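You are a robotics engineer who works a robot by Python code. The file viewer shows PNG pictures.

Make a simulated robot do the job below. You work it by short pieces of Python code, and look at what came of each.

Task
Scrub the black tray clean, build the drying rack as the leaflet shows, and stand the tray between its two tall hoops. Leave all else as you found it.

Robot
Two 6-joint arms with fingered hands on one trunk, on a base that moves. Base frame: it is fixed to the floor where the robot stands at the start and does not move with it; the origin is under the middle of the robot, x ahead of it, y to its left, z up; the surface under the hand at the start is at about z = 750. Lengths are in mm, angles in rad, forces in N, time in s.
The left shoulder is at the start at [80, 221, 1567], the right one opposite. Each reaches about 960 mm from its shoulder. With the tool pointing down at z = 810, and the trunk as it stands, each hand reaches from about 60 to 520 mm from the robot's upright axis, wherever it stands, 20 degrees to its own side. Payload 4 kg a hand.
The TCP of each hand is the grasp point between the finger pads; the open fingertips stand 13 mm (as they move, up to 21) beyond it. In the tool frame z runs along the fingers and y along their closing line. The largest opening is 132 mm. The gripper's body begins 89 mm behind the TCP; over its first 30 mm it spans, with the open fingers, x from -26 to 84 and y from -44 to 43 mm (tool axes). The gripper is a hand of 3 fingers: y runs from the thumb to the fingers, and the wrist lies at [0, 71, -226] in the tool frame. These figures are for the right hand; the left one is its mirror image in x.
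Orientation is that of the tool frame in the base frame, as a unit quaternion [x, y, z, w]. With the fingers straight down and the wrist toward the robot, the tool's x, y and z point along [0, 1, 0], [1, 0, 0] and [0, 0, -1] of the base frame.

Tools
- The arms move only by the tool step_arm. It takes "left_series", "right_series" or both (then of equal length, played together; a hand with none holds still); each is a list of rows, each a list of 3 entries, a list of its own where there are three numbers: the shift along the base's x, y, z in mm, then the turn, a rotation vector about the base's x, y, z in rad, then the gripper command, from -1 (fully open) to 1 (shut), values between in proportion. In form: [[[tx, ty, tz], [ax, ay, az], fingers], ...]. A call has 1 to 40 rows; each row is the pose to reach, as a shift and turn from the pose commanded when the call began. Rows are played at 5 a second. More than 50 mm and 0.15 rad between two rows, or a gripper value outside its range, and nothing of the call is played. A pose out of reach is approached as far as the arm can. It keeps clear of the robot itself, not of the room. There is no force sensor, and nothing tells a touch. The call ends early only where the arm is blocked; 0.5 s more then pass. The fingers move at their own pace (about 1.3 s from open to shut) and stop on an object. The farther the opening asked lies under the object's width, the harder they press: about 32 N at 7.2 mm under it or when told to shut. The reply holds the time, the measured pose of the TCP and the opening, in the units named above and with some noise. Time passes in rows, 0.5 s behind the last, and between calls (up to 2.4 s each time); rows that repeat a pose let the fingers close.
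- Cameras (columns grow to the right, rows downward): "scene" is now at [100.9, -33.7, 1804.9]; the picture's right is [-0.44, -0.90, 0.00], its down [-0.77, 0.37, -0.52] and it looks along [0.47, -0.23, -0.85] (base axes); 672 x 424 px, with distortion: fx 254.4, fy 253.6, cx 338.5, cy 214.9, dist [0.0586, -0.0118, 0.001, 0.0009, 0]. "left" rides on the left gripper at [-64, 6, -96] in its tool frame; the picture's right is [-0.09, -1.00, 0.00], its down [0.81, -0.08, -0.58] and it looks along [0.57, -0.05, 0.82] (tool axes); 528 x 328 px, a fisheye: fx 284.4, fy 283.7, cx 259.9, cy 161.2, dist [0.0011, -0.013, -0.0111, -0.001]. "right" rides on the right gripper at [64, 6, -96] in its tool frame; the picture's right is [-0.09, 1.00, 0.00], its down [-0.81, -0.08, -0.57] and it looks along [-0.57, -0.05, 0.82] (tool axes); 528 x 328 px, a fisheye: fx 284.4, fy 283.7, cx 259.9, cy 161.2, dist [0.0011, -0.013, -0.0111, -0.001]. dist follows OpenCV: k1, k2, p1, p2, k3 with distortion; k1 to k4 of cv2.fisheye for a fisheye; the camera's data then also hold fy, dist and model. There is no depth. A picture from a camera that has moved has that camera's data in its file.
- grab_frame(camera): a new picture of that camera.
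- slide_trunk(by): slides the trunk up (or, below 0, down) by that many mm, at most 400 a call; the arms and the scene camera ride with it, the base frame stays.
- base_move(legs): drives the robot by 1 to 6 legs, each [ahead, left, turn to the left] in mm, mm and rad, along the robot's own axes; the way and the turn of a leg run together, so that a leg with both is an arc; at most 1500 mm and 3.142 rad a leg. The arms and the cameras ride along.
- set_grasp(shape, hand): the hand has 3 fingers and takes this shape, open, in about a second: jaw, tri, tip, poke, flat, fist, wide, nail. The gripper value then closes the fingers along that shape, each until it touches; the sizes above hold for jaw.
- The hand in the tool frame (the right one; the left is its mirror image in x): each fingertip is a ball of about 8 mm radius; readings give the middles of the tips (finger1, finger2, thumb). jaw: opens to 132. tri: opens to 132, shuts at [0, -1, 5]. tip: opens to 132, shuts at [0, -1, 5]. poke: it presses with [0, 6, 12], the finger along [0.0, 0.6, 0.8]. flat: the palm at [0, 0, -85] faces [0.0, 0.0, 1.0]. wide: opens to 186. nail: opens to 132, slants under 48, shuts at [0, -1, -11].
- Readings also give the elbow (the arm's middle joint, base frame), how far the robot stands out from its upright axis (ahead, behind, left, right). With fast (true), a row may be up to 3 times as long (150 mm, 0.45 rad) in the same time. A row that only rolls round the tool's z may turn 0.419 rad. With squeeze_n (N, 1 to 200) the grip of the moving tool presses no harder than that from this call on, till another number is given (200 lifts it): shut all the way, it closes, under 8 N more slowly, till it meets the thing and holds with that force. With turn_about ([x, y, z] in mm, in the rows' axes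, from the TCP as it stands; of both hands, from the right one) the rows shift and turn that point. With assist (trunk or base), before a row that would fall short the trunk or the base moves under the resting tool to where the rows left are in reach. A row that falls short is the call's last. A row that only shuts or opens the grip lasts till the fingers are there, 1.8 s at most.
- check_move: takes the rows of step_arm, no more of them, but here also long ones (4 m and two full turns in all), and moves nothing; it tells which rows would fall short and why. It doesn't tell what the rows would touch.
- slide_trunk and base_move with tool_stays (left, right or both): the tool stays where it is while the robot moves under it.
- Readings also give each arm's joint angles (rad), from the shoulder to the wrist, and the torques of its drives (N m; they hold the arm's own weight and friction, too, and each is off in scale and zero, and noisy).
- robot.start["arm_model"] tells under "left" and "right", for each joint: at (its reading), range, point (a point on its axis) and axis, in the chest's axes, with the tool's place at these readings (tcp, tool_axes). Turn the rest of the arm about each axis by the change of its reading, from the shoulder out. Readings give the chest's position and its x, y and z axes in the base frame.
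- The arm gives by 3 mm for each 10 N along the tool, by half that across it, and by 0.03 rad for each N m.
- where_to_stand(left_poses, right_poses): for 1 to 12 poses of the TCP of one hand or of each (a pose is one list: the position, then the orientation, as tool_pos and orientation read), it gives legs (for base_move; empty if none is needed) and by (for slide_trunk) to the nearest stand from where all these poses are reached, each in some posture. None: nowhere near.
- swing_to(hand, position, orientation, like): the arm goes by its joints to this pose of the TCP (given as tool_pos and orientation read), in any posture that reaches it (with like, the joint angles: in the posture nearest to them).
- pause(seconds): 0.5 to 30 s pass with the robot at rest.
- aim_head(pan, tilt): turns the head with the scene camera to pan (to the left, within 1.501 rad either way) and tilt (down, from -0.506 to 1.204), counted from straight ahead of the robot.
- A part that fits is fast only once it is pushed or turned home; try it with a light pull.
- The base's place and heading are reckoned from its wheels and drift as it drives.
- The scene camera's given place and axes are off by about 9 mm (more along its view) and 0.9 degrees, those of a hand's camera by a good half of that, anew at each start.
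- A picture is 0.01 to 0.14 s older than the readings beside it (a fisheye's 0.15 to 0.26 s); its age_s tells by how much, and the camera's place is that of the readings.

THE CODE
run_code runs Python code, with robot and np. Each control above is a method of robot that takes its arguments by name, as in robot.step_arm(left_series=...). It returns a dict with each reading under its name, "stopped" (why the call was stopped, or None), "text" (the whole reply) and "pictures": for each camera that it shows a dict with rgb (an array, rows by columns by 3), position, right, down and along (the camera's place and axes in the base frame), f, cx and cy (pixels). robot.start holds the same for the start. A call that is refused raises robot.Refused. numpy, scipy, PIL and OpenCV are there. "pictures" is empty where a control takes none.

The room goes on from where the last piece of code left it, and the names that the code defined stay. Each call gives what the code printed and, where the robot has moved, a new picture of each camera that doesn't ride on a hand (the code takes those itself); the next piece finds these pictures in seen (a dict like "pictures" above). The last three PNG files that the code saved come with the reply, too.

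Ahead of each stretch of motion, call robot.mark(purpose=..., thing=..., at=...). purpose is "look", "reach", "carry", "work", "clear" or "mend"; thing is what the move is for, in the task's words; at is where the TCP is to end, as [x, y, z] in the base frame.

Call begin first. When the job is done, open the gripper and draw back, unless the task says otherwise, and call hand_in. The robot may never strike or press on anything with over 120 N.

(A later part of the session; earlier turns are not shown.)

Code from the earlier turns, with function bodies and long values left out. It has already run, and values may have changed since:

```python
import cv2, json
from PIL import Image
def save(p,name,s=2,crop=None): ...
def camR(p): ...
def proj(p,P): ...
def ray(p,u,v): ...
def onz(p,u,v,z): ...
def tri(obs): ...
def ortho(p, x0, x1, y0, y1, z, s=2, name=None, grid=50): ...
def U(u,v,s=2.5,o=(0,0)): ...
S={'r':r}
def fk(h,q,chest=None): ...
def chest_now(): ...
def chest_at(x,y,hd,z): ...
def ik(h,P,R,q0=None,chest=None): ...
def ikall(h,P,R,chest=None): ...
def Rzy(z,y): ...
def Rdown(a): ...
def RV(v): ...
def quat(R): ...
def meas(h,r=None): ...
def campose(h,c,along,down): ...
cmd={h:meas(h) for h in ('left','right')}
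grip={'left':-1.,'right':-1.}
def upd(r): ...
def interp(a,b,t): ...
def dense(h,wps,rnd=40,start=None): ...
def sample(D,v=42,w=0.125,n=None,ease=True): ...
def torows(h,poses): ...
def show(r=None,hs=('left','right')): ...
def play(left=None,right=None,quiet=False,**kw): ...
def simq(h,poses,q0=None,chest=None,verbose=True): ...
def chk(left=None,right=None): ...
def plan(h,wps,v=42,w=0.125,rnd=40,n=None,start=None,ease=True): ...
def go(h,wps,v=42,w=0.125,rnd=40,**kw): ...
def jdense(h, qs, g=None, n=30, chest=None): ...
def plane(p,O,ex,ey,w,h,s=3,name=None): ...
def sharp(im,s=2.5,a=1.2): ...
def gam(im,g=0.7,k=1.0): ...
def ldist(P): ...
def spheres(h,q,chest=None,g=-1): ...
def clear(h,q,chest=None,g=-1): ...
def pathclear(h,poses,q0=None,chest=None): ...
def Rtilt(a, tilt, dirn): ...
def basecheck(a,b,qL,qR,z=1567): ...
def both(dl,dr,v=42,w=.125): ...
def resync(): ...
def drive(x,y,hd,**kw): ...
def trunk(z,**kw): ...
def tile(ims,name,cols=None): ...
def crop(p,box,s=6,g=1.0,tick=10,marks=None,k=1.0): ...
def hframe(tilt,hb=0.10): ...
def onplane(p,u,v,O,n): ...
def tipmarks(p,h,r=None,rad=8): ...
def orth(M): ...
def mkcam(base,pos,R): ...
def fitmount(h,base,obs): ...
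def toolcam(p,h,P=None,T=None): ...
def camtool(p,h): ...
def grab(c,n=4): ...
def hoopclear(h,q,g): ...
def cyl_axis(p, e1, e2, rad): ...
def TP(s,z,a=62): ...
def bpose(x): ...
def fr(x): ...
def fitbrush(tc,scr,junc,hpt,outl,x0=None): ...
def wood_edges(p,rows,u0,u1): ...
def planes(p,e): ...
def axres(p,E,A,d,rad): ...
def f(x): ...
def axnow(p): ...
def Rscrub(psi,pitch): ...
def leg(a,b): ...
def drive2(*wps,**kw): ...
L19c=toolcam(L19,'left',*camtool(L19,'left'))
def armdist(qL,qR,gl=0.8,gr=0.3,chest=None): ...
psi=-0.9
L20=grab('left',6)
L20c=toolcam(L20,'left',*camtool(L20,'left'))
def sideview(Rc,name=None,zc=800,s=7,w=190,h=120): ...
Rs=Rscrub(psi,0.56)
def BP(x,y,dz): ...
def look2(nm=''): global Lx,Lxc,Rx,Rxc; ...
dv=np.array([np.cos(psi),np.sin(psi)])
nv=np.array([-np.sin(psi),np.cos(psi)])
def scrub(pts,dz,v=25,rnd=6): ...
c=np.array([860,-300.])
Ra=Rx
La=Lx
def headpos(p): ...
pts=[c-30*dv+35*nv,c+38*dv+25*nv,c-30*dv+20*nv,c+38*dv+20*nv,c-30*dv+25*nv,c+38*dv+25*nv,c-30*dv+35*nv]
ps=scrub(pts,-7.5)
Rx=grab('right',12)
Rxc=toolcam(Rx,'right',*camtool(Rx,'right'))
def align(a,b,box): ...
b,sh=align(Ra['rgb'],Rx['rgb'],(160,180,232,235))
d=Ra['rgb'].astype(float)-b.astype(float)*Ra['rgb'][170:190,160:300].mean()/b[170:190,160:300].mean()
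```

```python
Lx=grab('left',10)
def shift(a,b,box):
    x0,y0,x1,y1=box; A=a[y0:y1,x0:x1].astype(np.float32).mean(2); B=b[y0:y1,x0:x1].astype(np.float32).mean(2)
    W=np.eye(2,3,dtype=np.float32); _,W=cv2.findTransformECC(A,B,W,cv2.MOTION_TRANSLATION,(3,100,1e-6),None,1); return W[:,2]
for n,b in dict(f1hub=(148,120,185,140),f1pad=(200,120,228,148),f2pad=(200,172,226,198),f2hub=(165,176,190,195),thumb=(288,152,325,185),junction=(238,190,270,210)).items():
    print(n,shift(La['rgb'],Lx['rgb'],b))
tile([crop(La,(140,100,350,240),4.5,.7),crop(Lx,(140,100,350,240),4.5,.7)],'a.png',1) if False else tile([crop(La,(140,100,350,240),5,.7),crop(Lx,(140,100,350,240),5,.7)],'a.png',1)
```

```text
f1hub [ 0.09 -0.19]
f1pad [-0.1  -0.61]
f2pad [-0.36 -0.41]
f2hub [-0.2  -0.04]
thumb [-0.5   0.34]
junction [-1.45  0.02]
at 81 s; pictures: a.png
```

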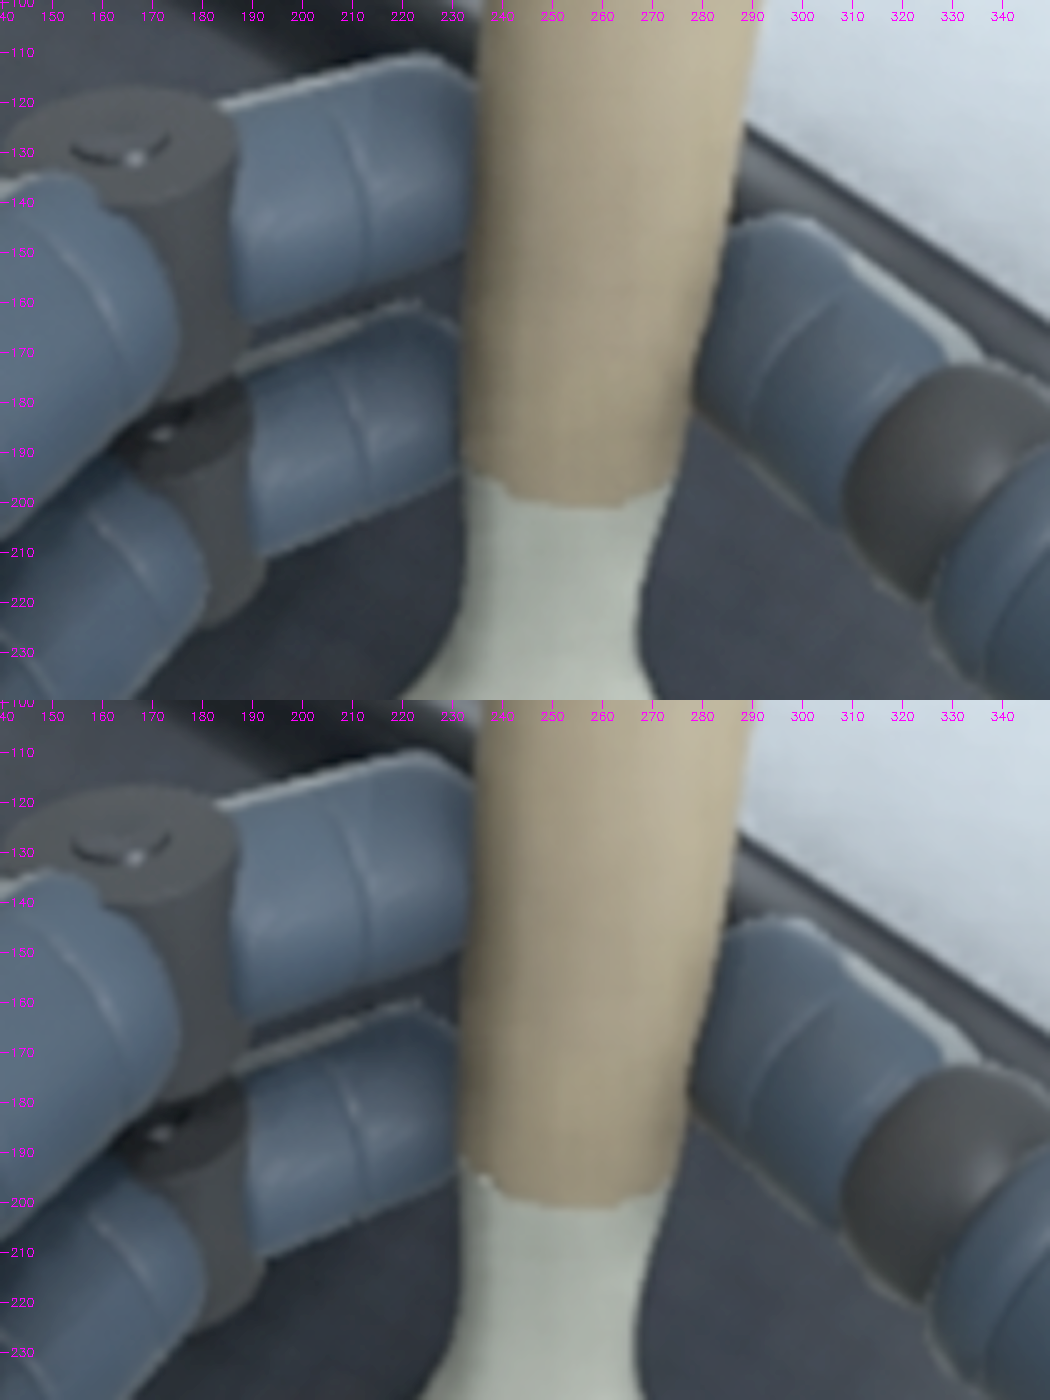

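```python
psi2=-0.4; d2=np.array([np.cos(psi2),np.sin(psi2),0]); offL=np.array([2.2,1.2,-1.6])
Rset=Rtilt(-np.pi/2+psi2,0.0,psi2); Pset=np.array([900,-325,774.5])-76*d2-offL
print('handle end',Pset-112*d2)
P0,R0=cmd['left']
ps=plan('left',[(P0+[4,-8,14],R0),(Pset+[0,0,16],Rtilt(-np.pi/2+psi2,-0.1,psi2)),(Pset,Rset)],v=22,w=0.1,rnd=10)
ps+=[(Pset,Rset,g) for g in (0.72,0.66,0.6,0.52)]
qs=pathclear('left',ps); print([int(armdist(q,S['r']['right_joint angles'])) for q in qs])
print([round((p+R@np.array([70,0,14]))[2]) for p,R,g in ps])
robot.mark(purpose='mend',thing='brush',at=Pset.tolist())
play(left=ps); look2(); sideview(Rxc,'b.png',790);
```

```text
handle end [ 724.64 -252.99  776.1 ]
left rows 14 worst err 0.0 max jump 0.1 end [ 0.13  0.14  0.    1.52 -0.7  -1.62 -1.66] min [ 0.13  0.14  0.    1.47 -0.83 -1.7  -2.42] max [ 0.22  0.21  0.    1.52 -0.7  -1.56 -1.66]
  clear {'leaf': 70, 'red': 706, 'blue': 708}
[105, 101, 98, 95, 92, 87, 83, 79, 78, 78, 78, 78, 78, 78]
[767, 772, 771, 771, 771, 771, 771, 770, 765, 762, 762, 762, 762, 762]
NOTE ["left joints allow a turn about the tool's z of: [1.222, -0.698]"]
left t 84.8 pos [ 827.9 -294.8  775.8] err [ 0.1  1.8 -0.3] rot [-0.005, 0.003, -0.003] gap 29.9 q [ 0.14  0.13  0.    1.53 -0.69 -1.61 -1.67] tq [-0.13  8.81  0.66  5.21 -0.6   0.06 -0.06]
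cam-derived minus cmd [ 1.55  2.03 -0.5 ] [0.25 0.6  1.15] [[-12.2, 21.9, 5.1], [11.7, 22.4, 4.8], [-0.4, -23.5, 4.0]]
at 85 s; pictures: scene, a.png, b.png
```

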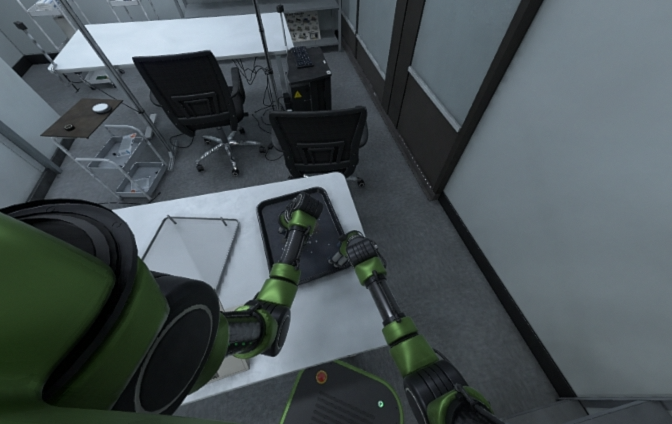

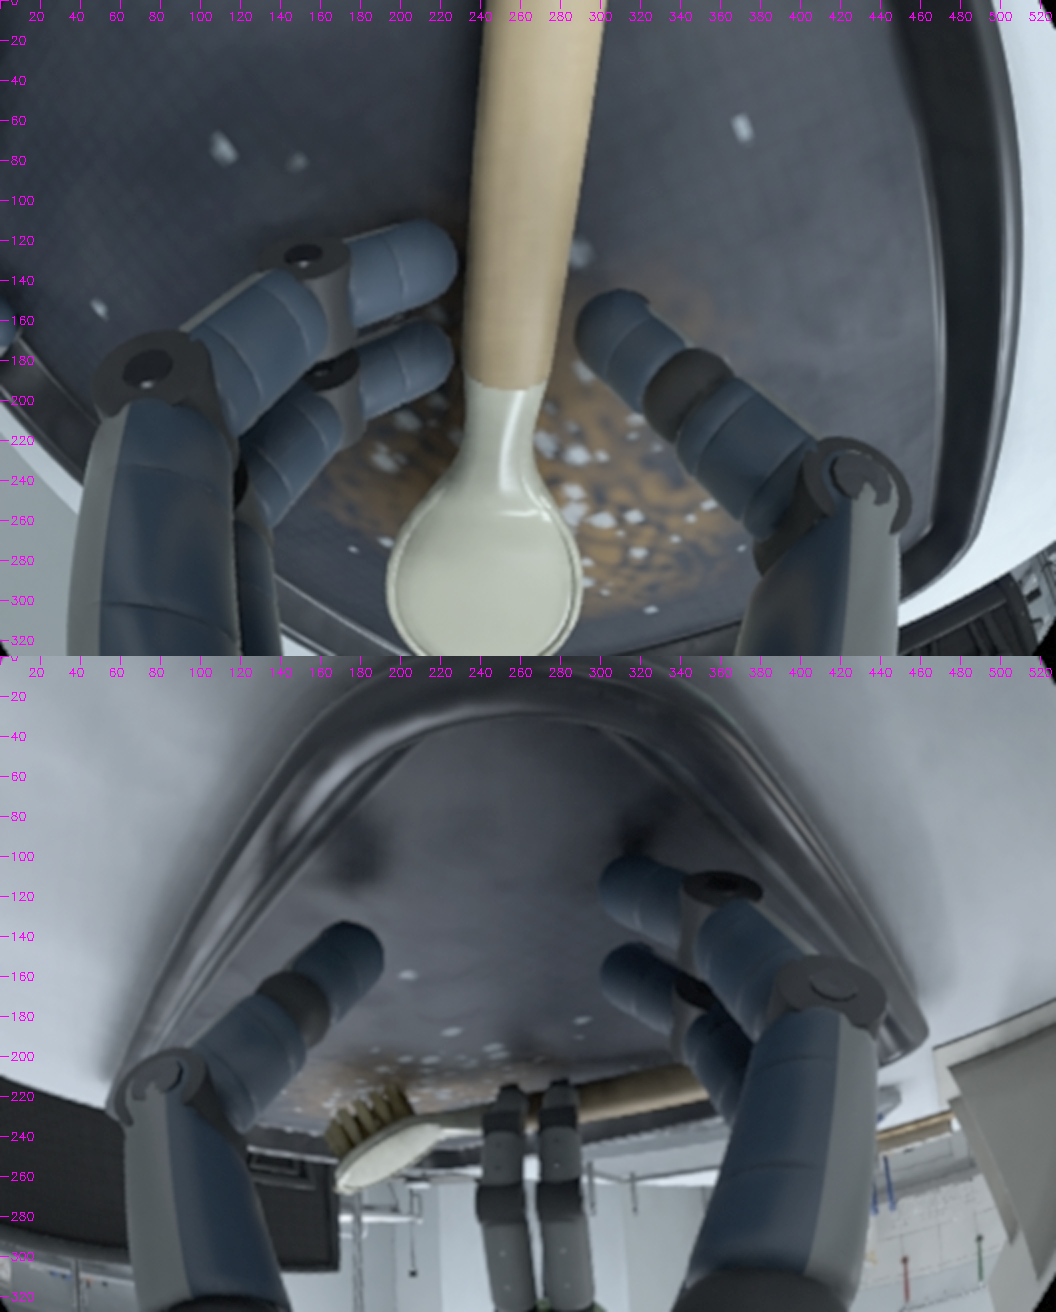

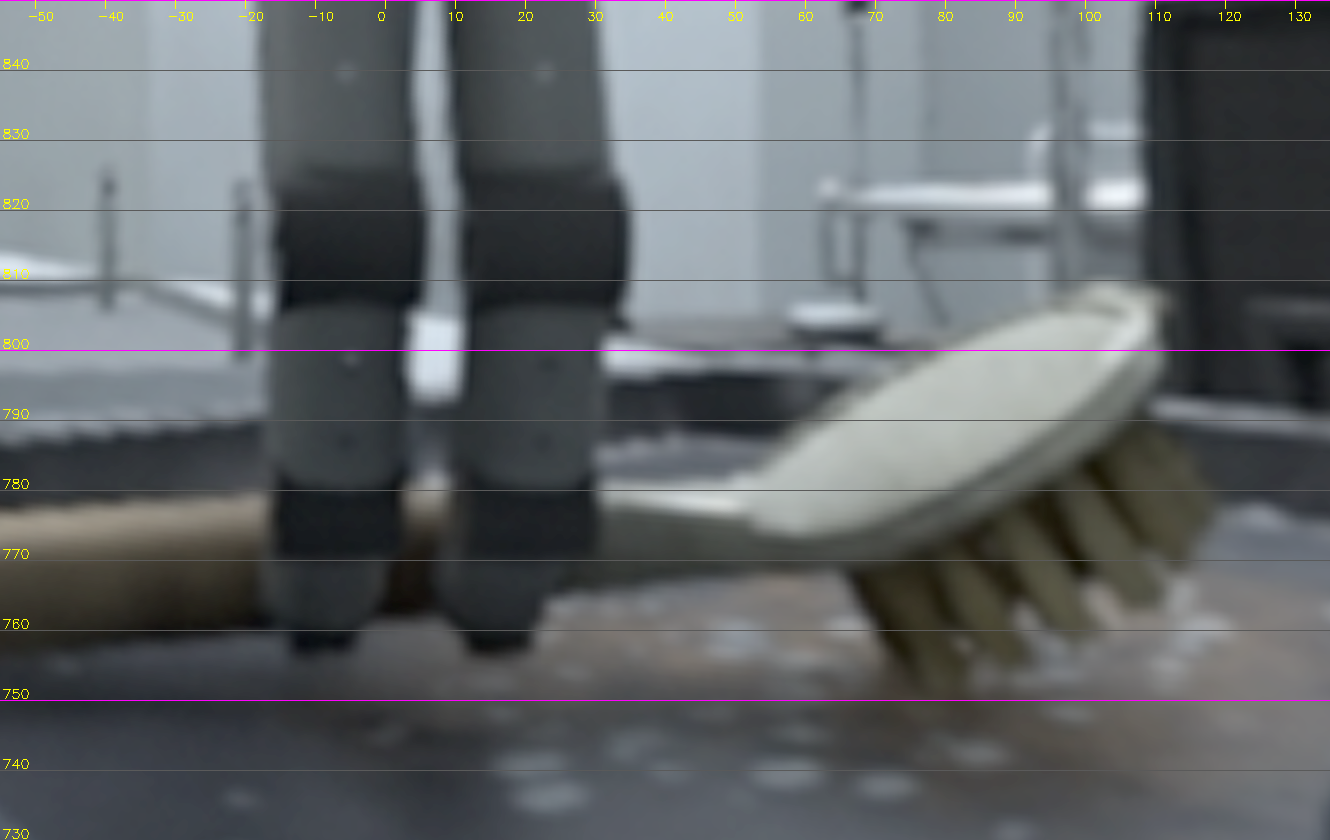

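```python
Hc=onz(Lxc,241.5,291,789); Jn=onz(Lxc,253,187,771); print(Hc,Jn,np.arctan2(*(Hc-Jn)[[1,0]]))
P,T=camtool(Lx,'left'); print('a',(Hc-P)@T[:,0],'lat',(Hc-P)@T[:,1])
l2=np.array([-d2[1],d2[0],0])
Hc=P+d2*80+l2*((Hc-P)@l2); Hc[2]=789; Piv=Hc-7*d2; Piv[2]=754
offL=np.array([1.9,1.6,-1.0])
def Rpress(psi,tilt): 
    d=np.array([np.cos(psi),np.sin(psi),0]); return RV(tilt*np.array([d[1],-d[0],0]))@RV(-0.035*d)@Rdown(psi-np.pi/2)
TIP=np.array([0,1.0,12.7])
def rock(t,dn):
    Rr=RV(t*l2); R=Rpress(psi2,0.505-t); H=Piv+Rr@(Hc-Piv); return (H+R[:,2]*dn-R@TIP-offL,R,0.83)
P0,R0=cmd['left']
a=rock(0,-22); 
ps=plan('left',[(P0+[0,0,26]+4*d2,R0,0.52),(a[0]+[0,0,6]-8*d2,Rpress(psi2,0.35),0.83),rock(0,-6)],v=22,w=0.1,rnd=12)
ps+=[rock(0,-2),rock(0.03,0.5)]+[rock(t,1.0) for t in np.linspace(0.1,0.505,6)]+[rock(0.505,2.0)]
qs=pathclear('left',ps); print([int(armdist(q,S['r']['right_joint angles'])) for q in qs])
robot.mark(purpose='work',thing='brush',at=ps[-1][0].tolist())
play(left=ps); look2(); sideview(Rxc,'b.png',790);
```

```text
[ 899.56 -325.09  789.  ] [ 844.11 -300.13  771.  ] -0.4229367110055532
a 76.52694708159424 lat 0.5898530911857833
left rows 17 worst err 0.0 max jump 0.1 end [ 0.14  0.42  0.    1.18 -0.66 -1.57 -1.63] min [ 0.13  0.04  0.    1.18 -0.7  -1.64 -1.68] max [ 0.15  0.42  0.    1.69 -0.65 -1.22 -1.37]
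  clear {'leaf': 75, 'red': 761, 'blue': 722}
[79, 82, 84, 87, 89, 88, 86, 83, 82, 83, 85, 85, 84, 78, 72, 69, 69]
NOTE ["left joints allow a turn about the tool's z of: [1.222, -1.047]"]
left t 88.6 pos [ 915.4 -331.4  796.8] err [-0.76  1.62  3.9 ] rot [-0.001, 0.001, -0.001] gap 11.1 q [ 0.14  0.41  0.    1.21 -0.66 -1.58 -1.64] tq [-0.57  9.59  0.6   2.88  0.15  0.42  0.08]
cam-derived minus cmd [2.4  2.83 3.91] [-0.8   0.15  2.98] [[-12.4, 12.3, 4.7], [12.5, 12.8, 5.2], [0.4, -14.2, 4.4]]
at 89 s; pictures: scene, a.png, b.png
```

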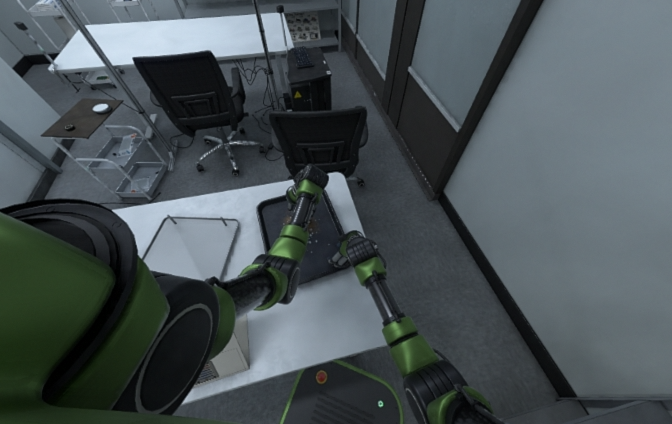

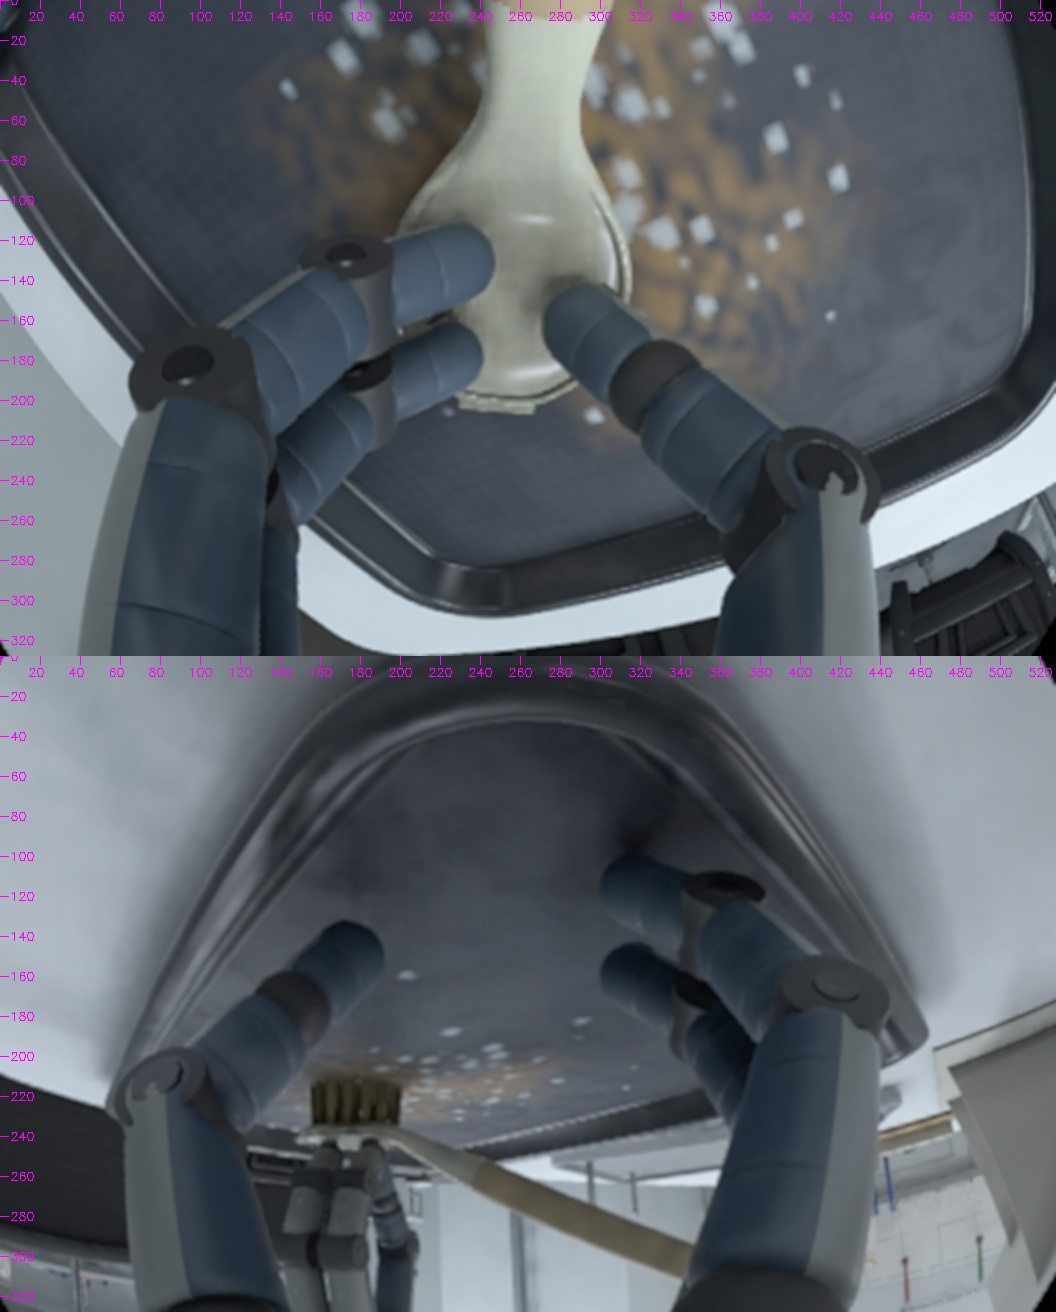

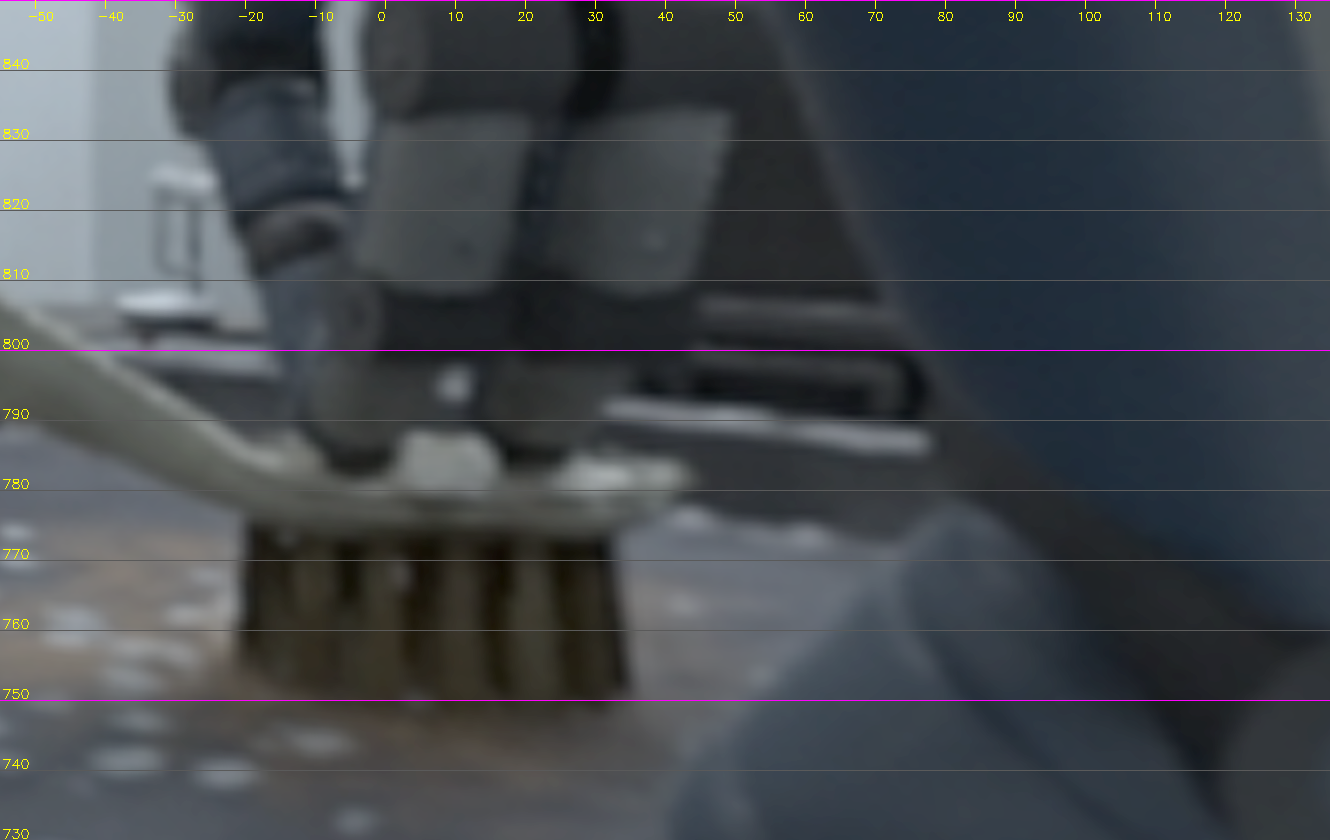

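```python
Pp0,Rp=cmd['left']; ZP=Pp0[2]; Lb=Lx; Rb_=Rx
def strokes(pts,dz=0,v=22):
    out=[]; st=None
    for x,y in pts:
        seg=plan('left',[(np.array([x,y,ZP+dz]),Rp)],v=v,start=st,ease=False); out+=seg; st=seg[-1]
    return out
c=Pp0[:2]; dv=d2[:2]; nv=l2[:2]
ps=strokes([c-45*dv,c+20*dv,c-45*dv,c+20*dv,c-45*dv,c+30*dv],dz=-0.5)
play(left=ps); look2(); print(shift(Lb['rgb'],Lx['rgb'],(236,40,300,100)))
tile([crop(Rb_,(120,150,330,260),6,.7),crop(Rx,(120,150,330,260),6,.7)],'b.png',1)
```

```text
NOTE ["left joints allow a turn about the tool's z of: [1.222, -1.047]"]
left t 93.0 pos [ 945.9 -342.9  796.7] err [2.11 1.8  4.3 ] rot [0.001, 0.003, -0.001] gap 11.6 q [ 0.14  0.52  0.    1.04 -0.66 -1.53 -1.61] tq [-0.86 10.71  0.63  2.93  0.17  0.66  0.16]
cam-derived minus cmd [2.48 1.96 3.63] [-0.77 -0.05  2.91] [[-12.1, 13.9, 5.2], [12.2, 14.0, 5.2], [0.0, -14.7, 4.1]]
[-6.94 -7.17]
at 93 s; pictures: scene, a.png, b.png
```

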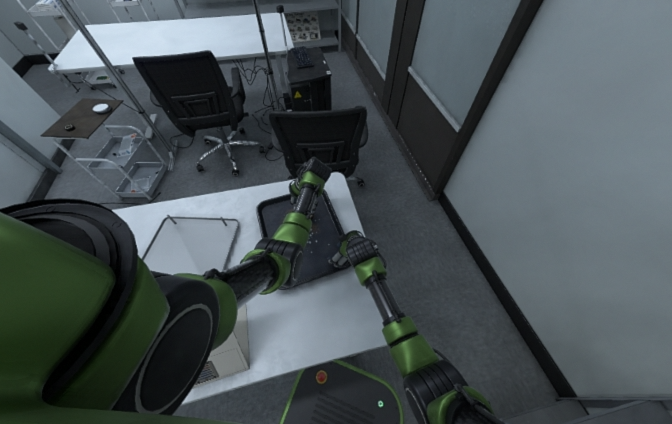

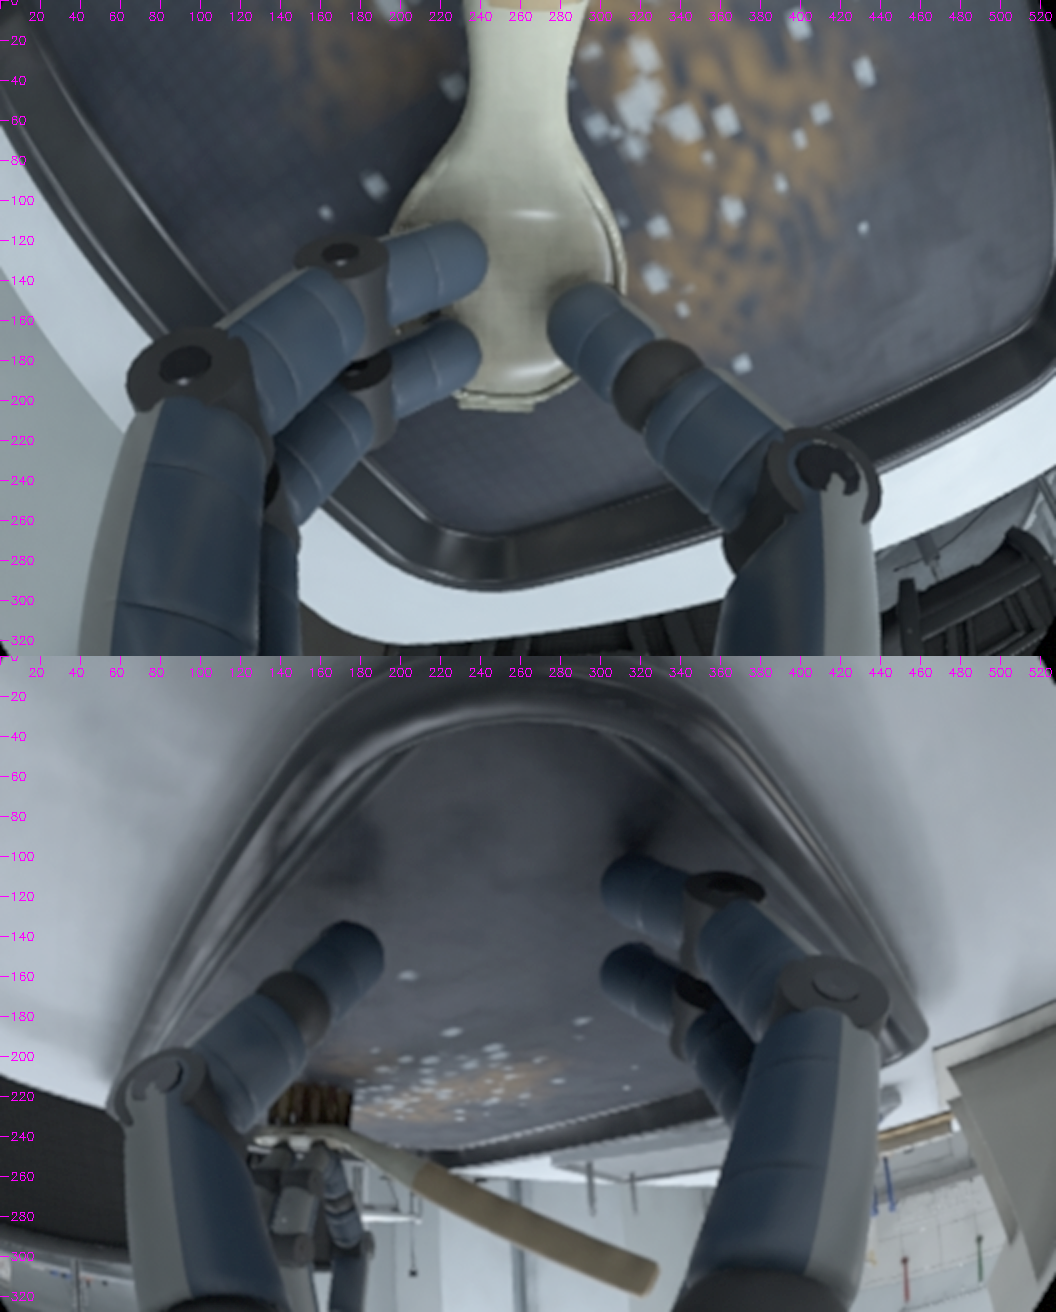

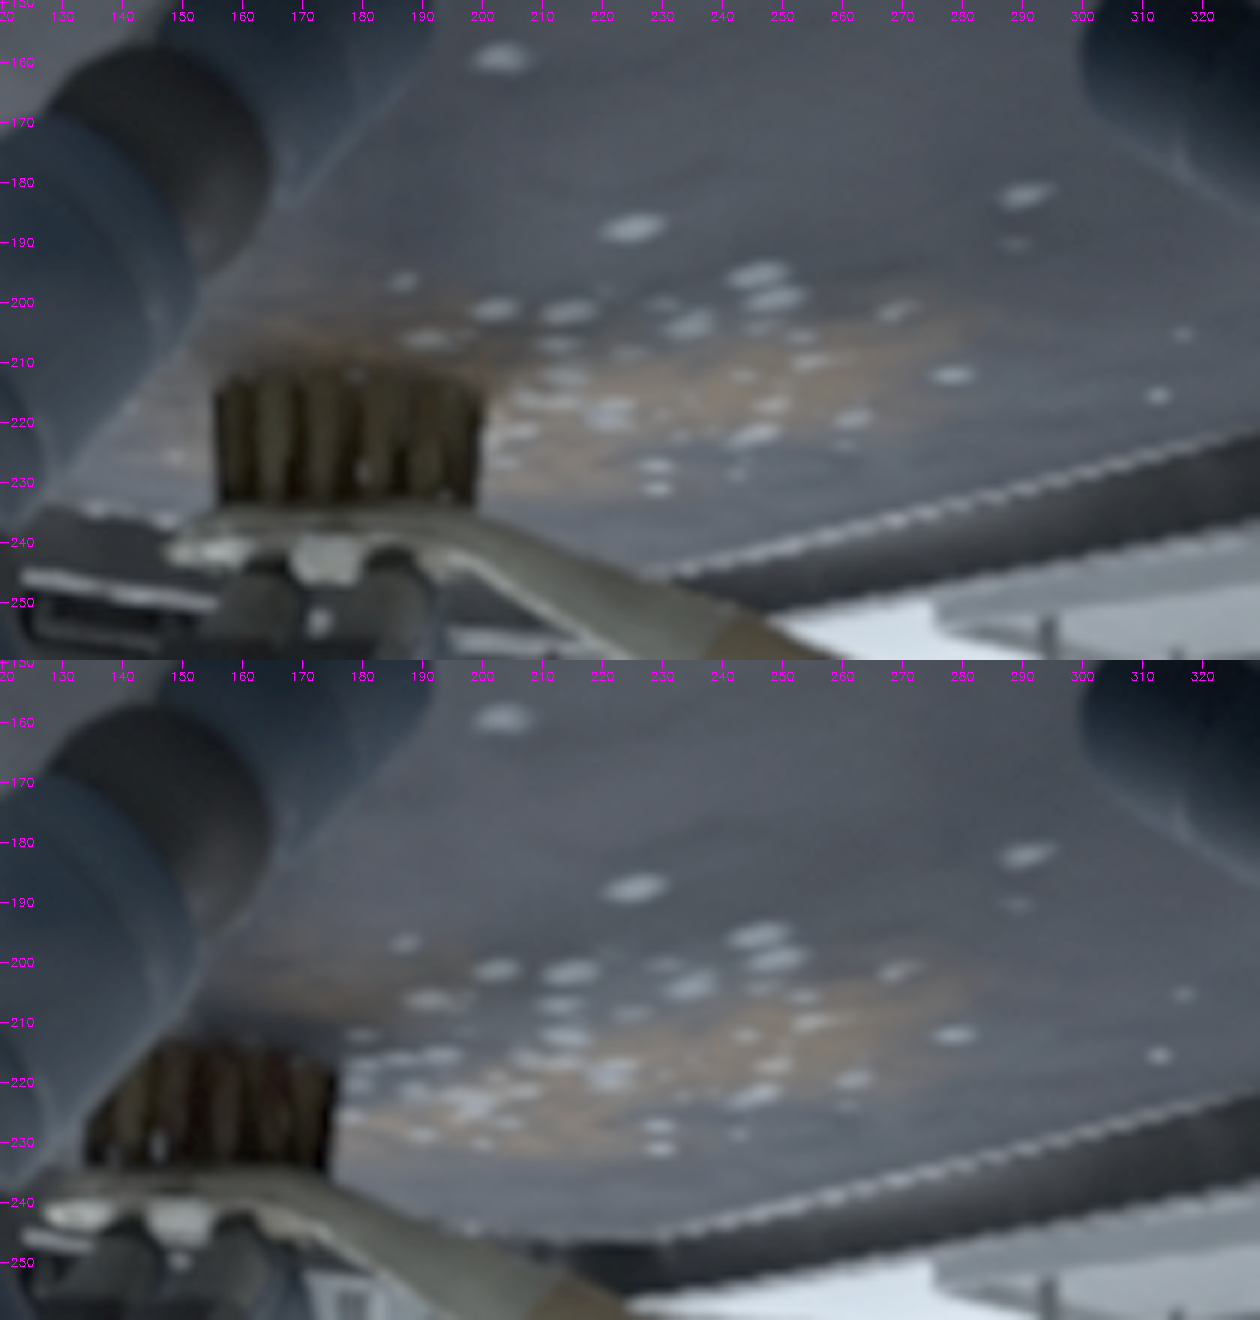

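```python
from scipy.spatial import ConvexHull
def zig(poly,dv,step,start_low=True,first=1):
    nv=np.array([-dv[1],dv[0]]); poly=np.array(poly,float); A=poly@dv; N=poly@nv; H=ConvexHull(np.c_[A,N]); eq=H.equations
    ns=np.linspace(N.min()+2,N.max()-2,max(2,int(round((N.max()-N.min())/step))+1)); 
    if not start_low: ns=ns[::-1]
    out=[]; sg=first
    for n in ns:
        lo=max((-e[2]-e[1]*n)/e[0] for e in eq if e[0]<-1e-9); hi=min((-e[2]-e[1]*n)/e[0] for e in eq if e[0]>1e-9)
        out.append((hi if sg>0 else lo)*dv+n*nv); sg=-sg
    return out
poly=[(995,-285),(990,-330),(950,-368),(900,-378),(850,-362),(815,-340),(805,-300),(830,-260),(900,-243),(960,-245)]
pts=zig(poly,dv,10,True,-1); print(len(pts))
ps=strokes(pts,dz=-2.5,v=32); qs=pathclear('left',ps); print(min(int(armdist(q,S['r']['right_joint angles'])) for q in qs), len(ps))
```

```text
16
left rows 74 worst err 0.0 max jump 0.23 end [ 0.31  0.5   0.    1.05 -0.65 -1.42 -1.73] min [ 0.04  0.09  0.    0.73 -0.67 -1.69 -1.79] max [ 0.31  0.68  0.    1.63 -0.65 -1.37 -1.53]
  clear {'leaf': 58, 'red': 729, 'blue': 721}
46 74
at 93 s; pictures: none, as the robot has not moved
```

```python
robot.mark(purpose='work',thing='black tray',at=ps[-1][0].tolist())
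play(left=ps[:37]); L=grab('left',2); print(shift(Lx['rgb'],L['rgb'],(232,185,275,212)))
Image.fromarray(crop(L,(0,0,528,328),2,.8,20)).save('c.png')
ok=np.abs(shift(Lx['rgb'],L['rgb'],(232,185,275,212))).max()<10
if ok: play(left=ps[37:])
look2()
tile([crop(Rb_,(120,150,330,260),6,.7),crop(Rx,(120,150,330,260),6,.7)],'b.png',1)
```

```text
NOTE ["left joints allow a turn about the tool's z of: [1.222, -4.712]"]
left t 101.1 pos [ 925.6 -318.8  794. ] err [0.66 1.97 3.6 ] rot [-0.005, 0.004, -0.003] gap 10.8 q [ 0.17  0.43  0.    1.18 -0.66 -1.55 -1.66] tq [-0.61  9.41  0.61  2.65  0.2   0.63  0.19]
[-19.32   2.3 ]
cam-derived minus cmd [2.47 1.41 4.03] [-1.11 -0.16  3.05] [[-12.1, 11.7, 5.5], [11.7, 13.1, 4.7], [0.4, -14.2, 3.7]]
at 101 s; pictures: scene, c.png, a.png, b.png
```

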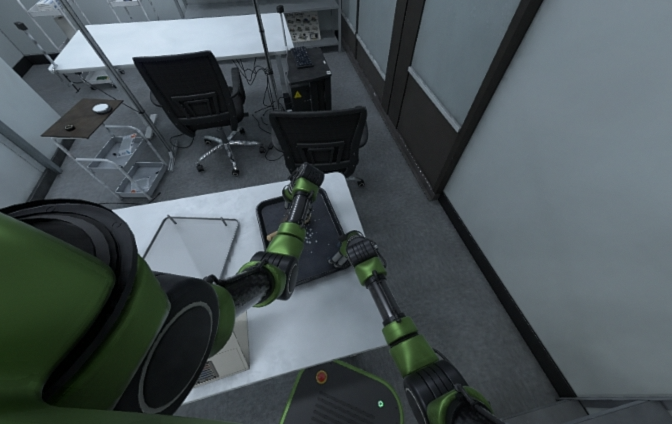

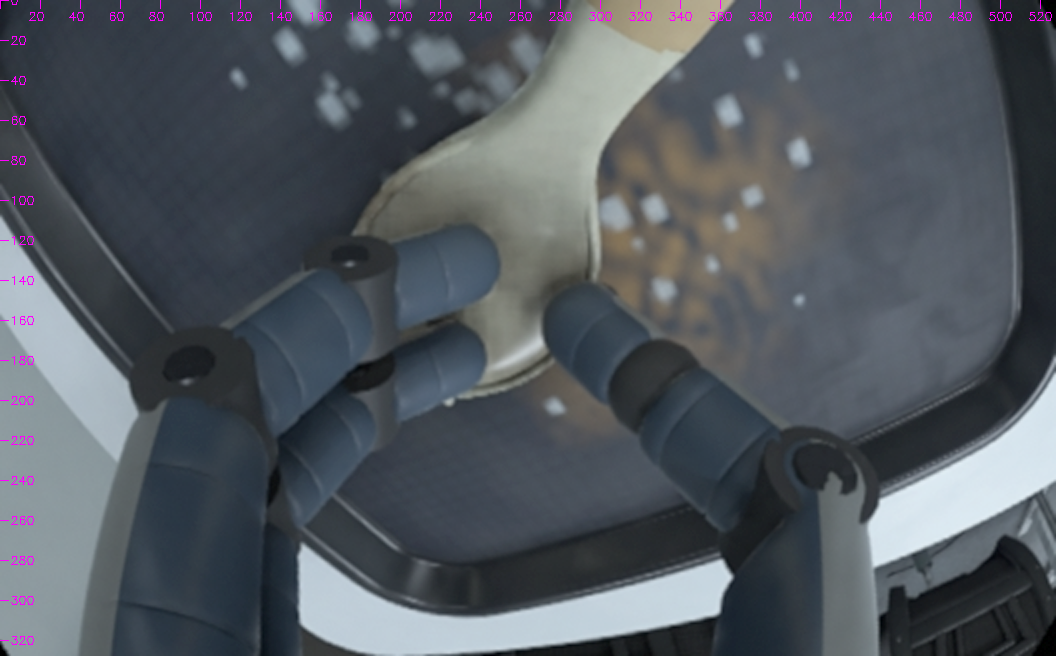

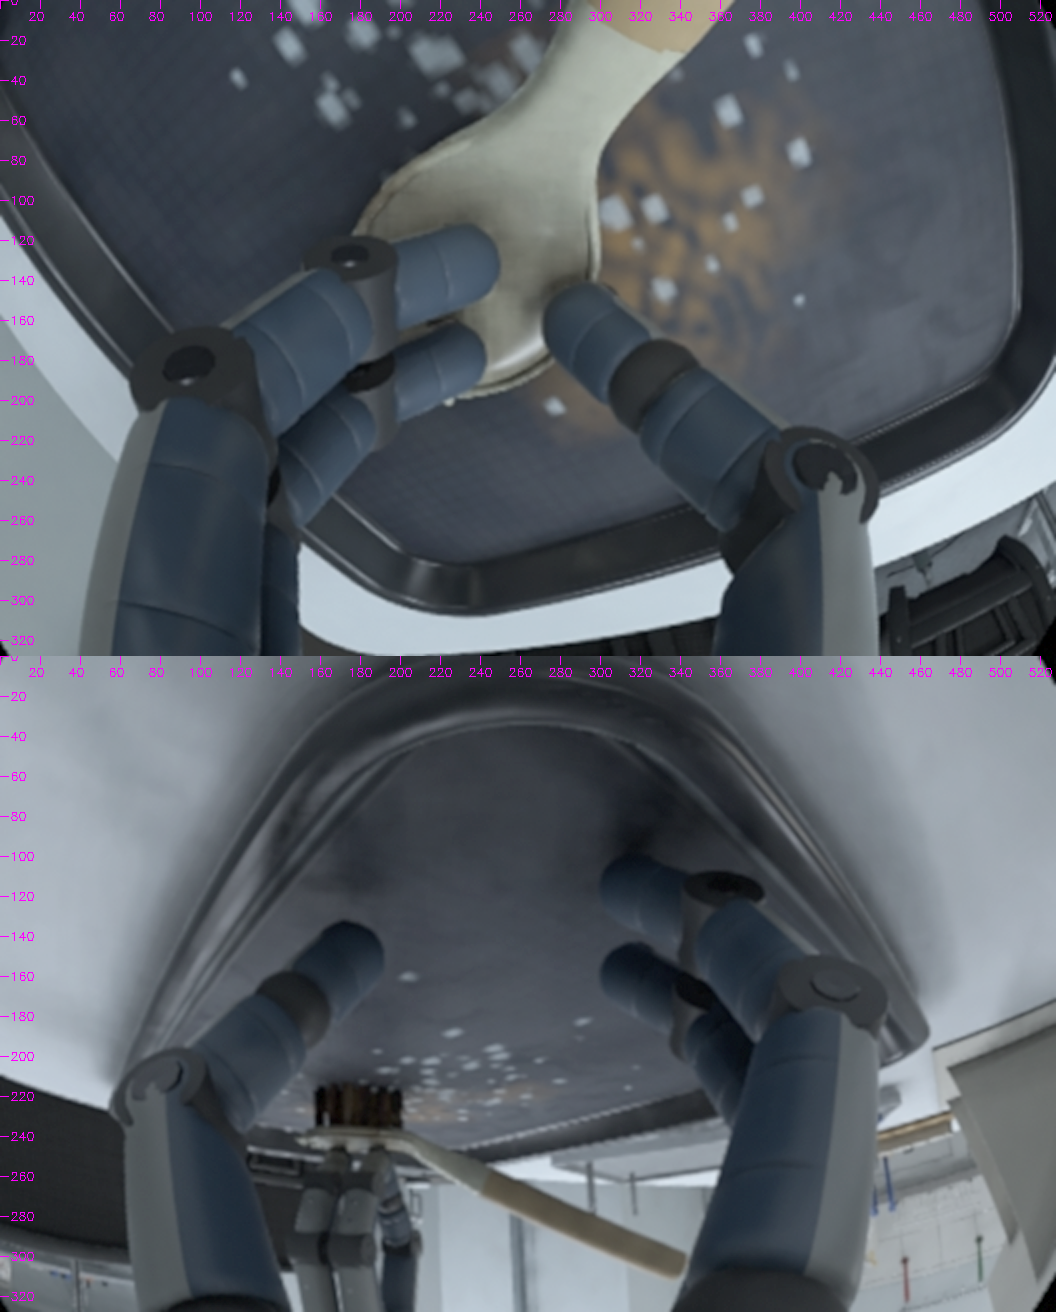

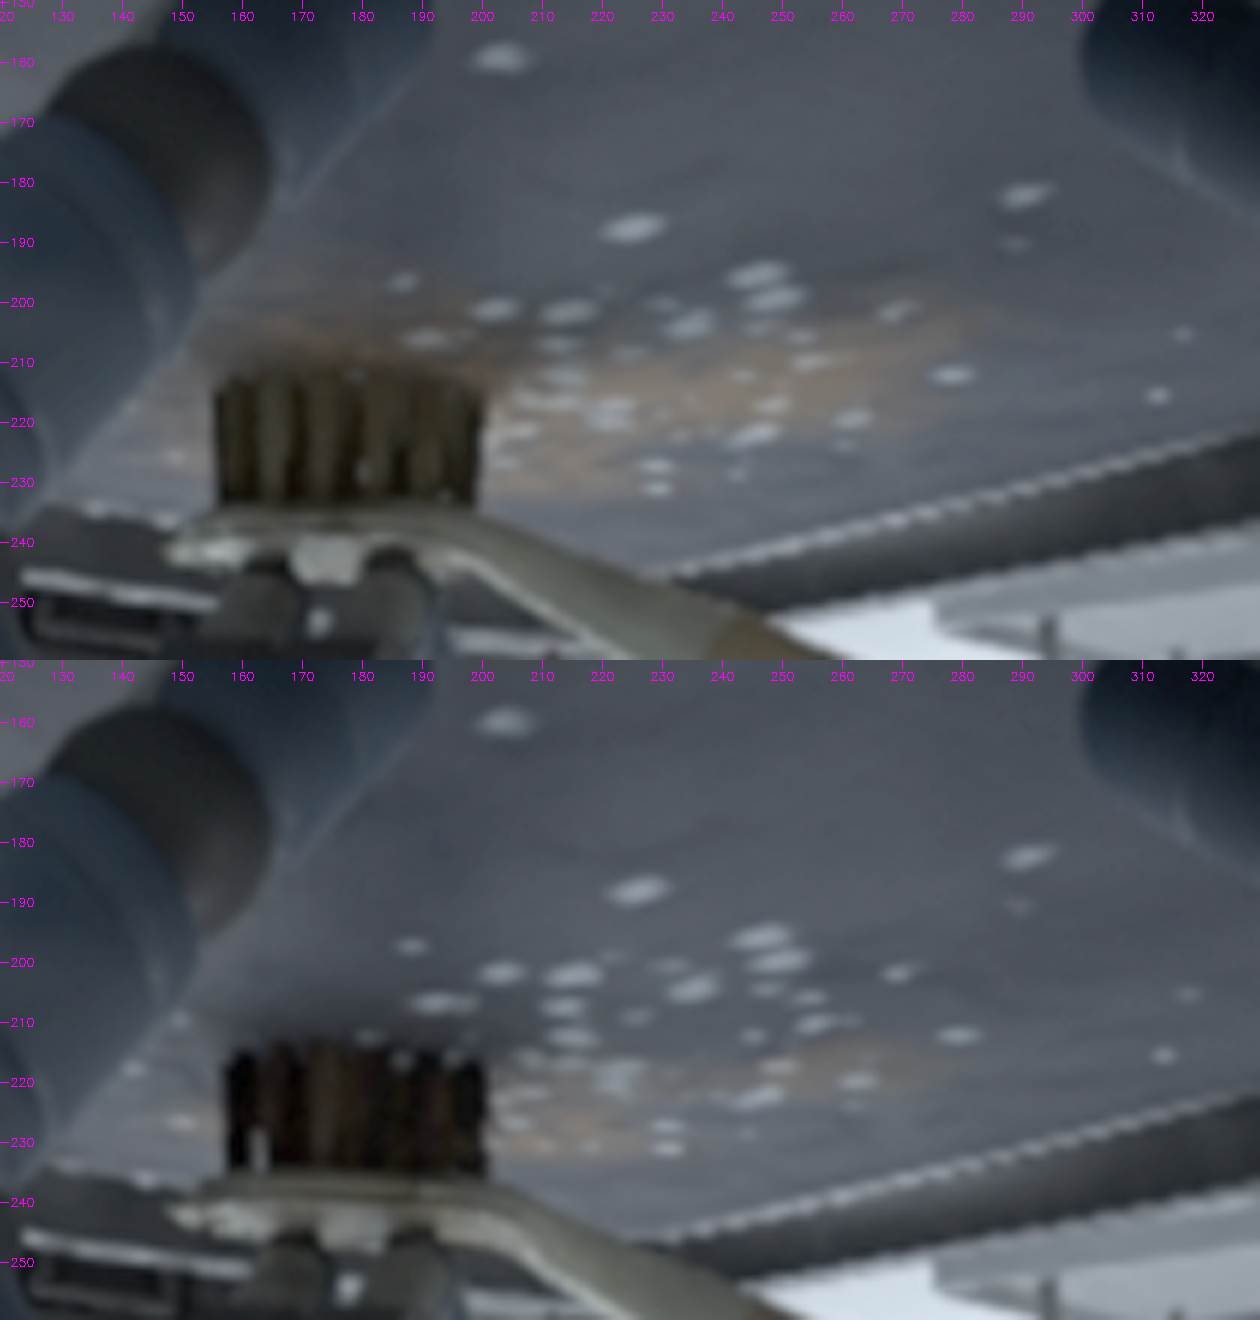

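```python
Rn_=grab('right',12); Ln_=grab('left',8); Lnc=toolcam(Ln_,'left',*camtool(Ln_,'left'))
PATHS=[strokes([c-45*dv,c+20*dv,c-45*dv,c+20*dv,c-45*dv,c+30*dv]) ,ps[:37]]
ims=[ortho(q,790,1030,-420,-210,756.5,3.4,grid=50) for q in (L19c,L20c,Lnc)]
ims[2]=np.ascontiguousarray(ims[2])
for a,b in zip(ps[:36],ps[1:37]):
    f=lambda p:(int((-210-p[0][1])*3.4),int((1030-p[0][0])*3.4)); cv2.line(ims[2],f(a),f(b),(255,0,0),1)
tile([ims[0],ims[2]],'a.png')
b,sh=align(Ra['rgb'],Rn_['rgb'],(195,150,300,205)); print(sh)
def peak(im,u,v): return im[v-1:v+2,u-2:u+3,2].astype(float).max()
k=np.median(Ra['rgb'][165:178,215:280,2])/np.median(b[165:178,215:280,2])
for u,v in [(204,159),(225,187),(247,195),(249,199),(235,204),(214,201),(203,201),(213,207),(191,206),(213,212),(225,208),(269,201),(255,210),(221,219),(208,221),(230,231)]:
    print((u,v),onz(toolcam(Ra,'right',*camtool(Ra,'right')),u,v,756.5)[:2],int(peak(Ra['rgb'],u,v)),int(peak(b,u,v)*k))
print('floor',np.median(Ra['rgb'][165:178,215:280,2]))
```

```text
[0.61 0.52]
(204, 159) [ 795.98 -418.43] 132 117
(225, 187) [ 816.45 -375.27] 146 150
(247, 195) [ 814.69 -350.2 ] 141 151
(249, 199) [ 819.47 -340.97] 139 146
(235, 204) [ 836.99 -337.95] 129 145
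(214, 201) [ 845.36 -356.12] 131 148
(203, 201) [ 852.67 -362.09] 127 133
(213, 207) [ 857.96 -343.89] 122 133
(191, 206) [ 871.5  -358.68] 127 114
(213, 212) [ 869.25 -331.83] 132 130
(225, 208) [ 851.64 -334.48] 104 99
(269, 201) [ 809.79 -324.93] 101 117
(255, 210) [ 834.67 -310.65] 93 130
(221, 219) [ 881.12 -306.84] 121 136
(208, 221) [ 897.72 -309.4 ] 114 117
(230, 231) [ 912.49 -254.62] 131 144
floor 69.0
at 101 s; pictures: a.png
```

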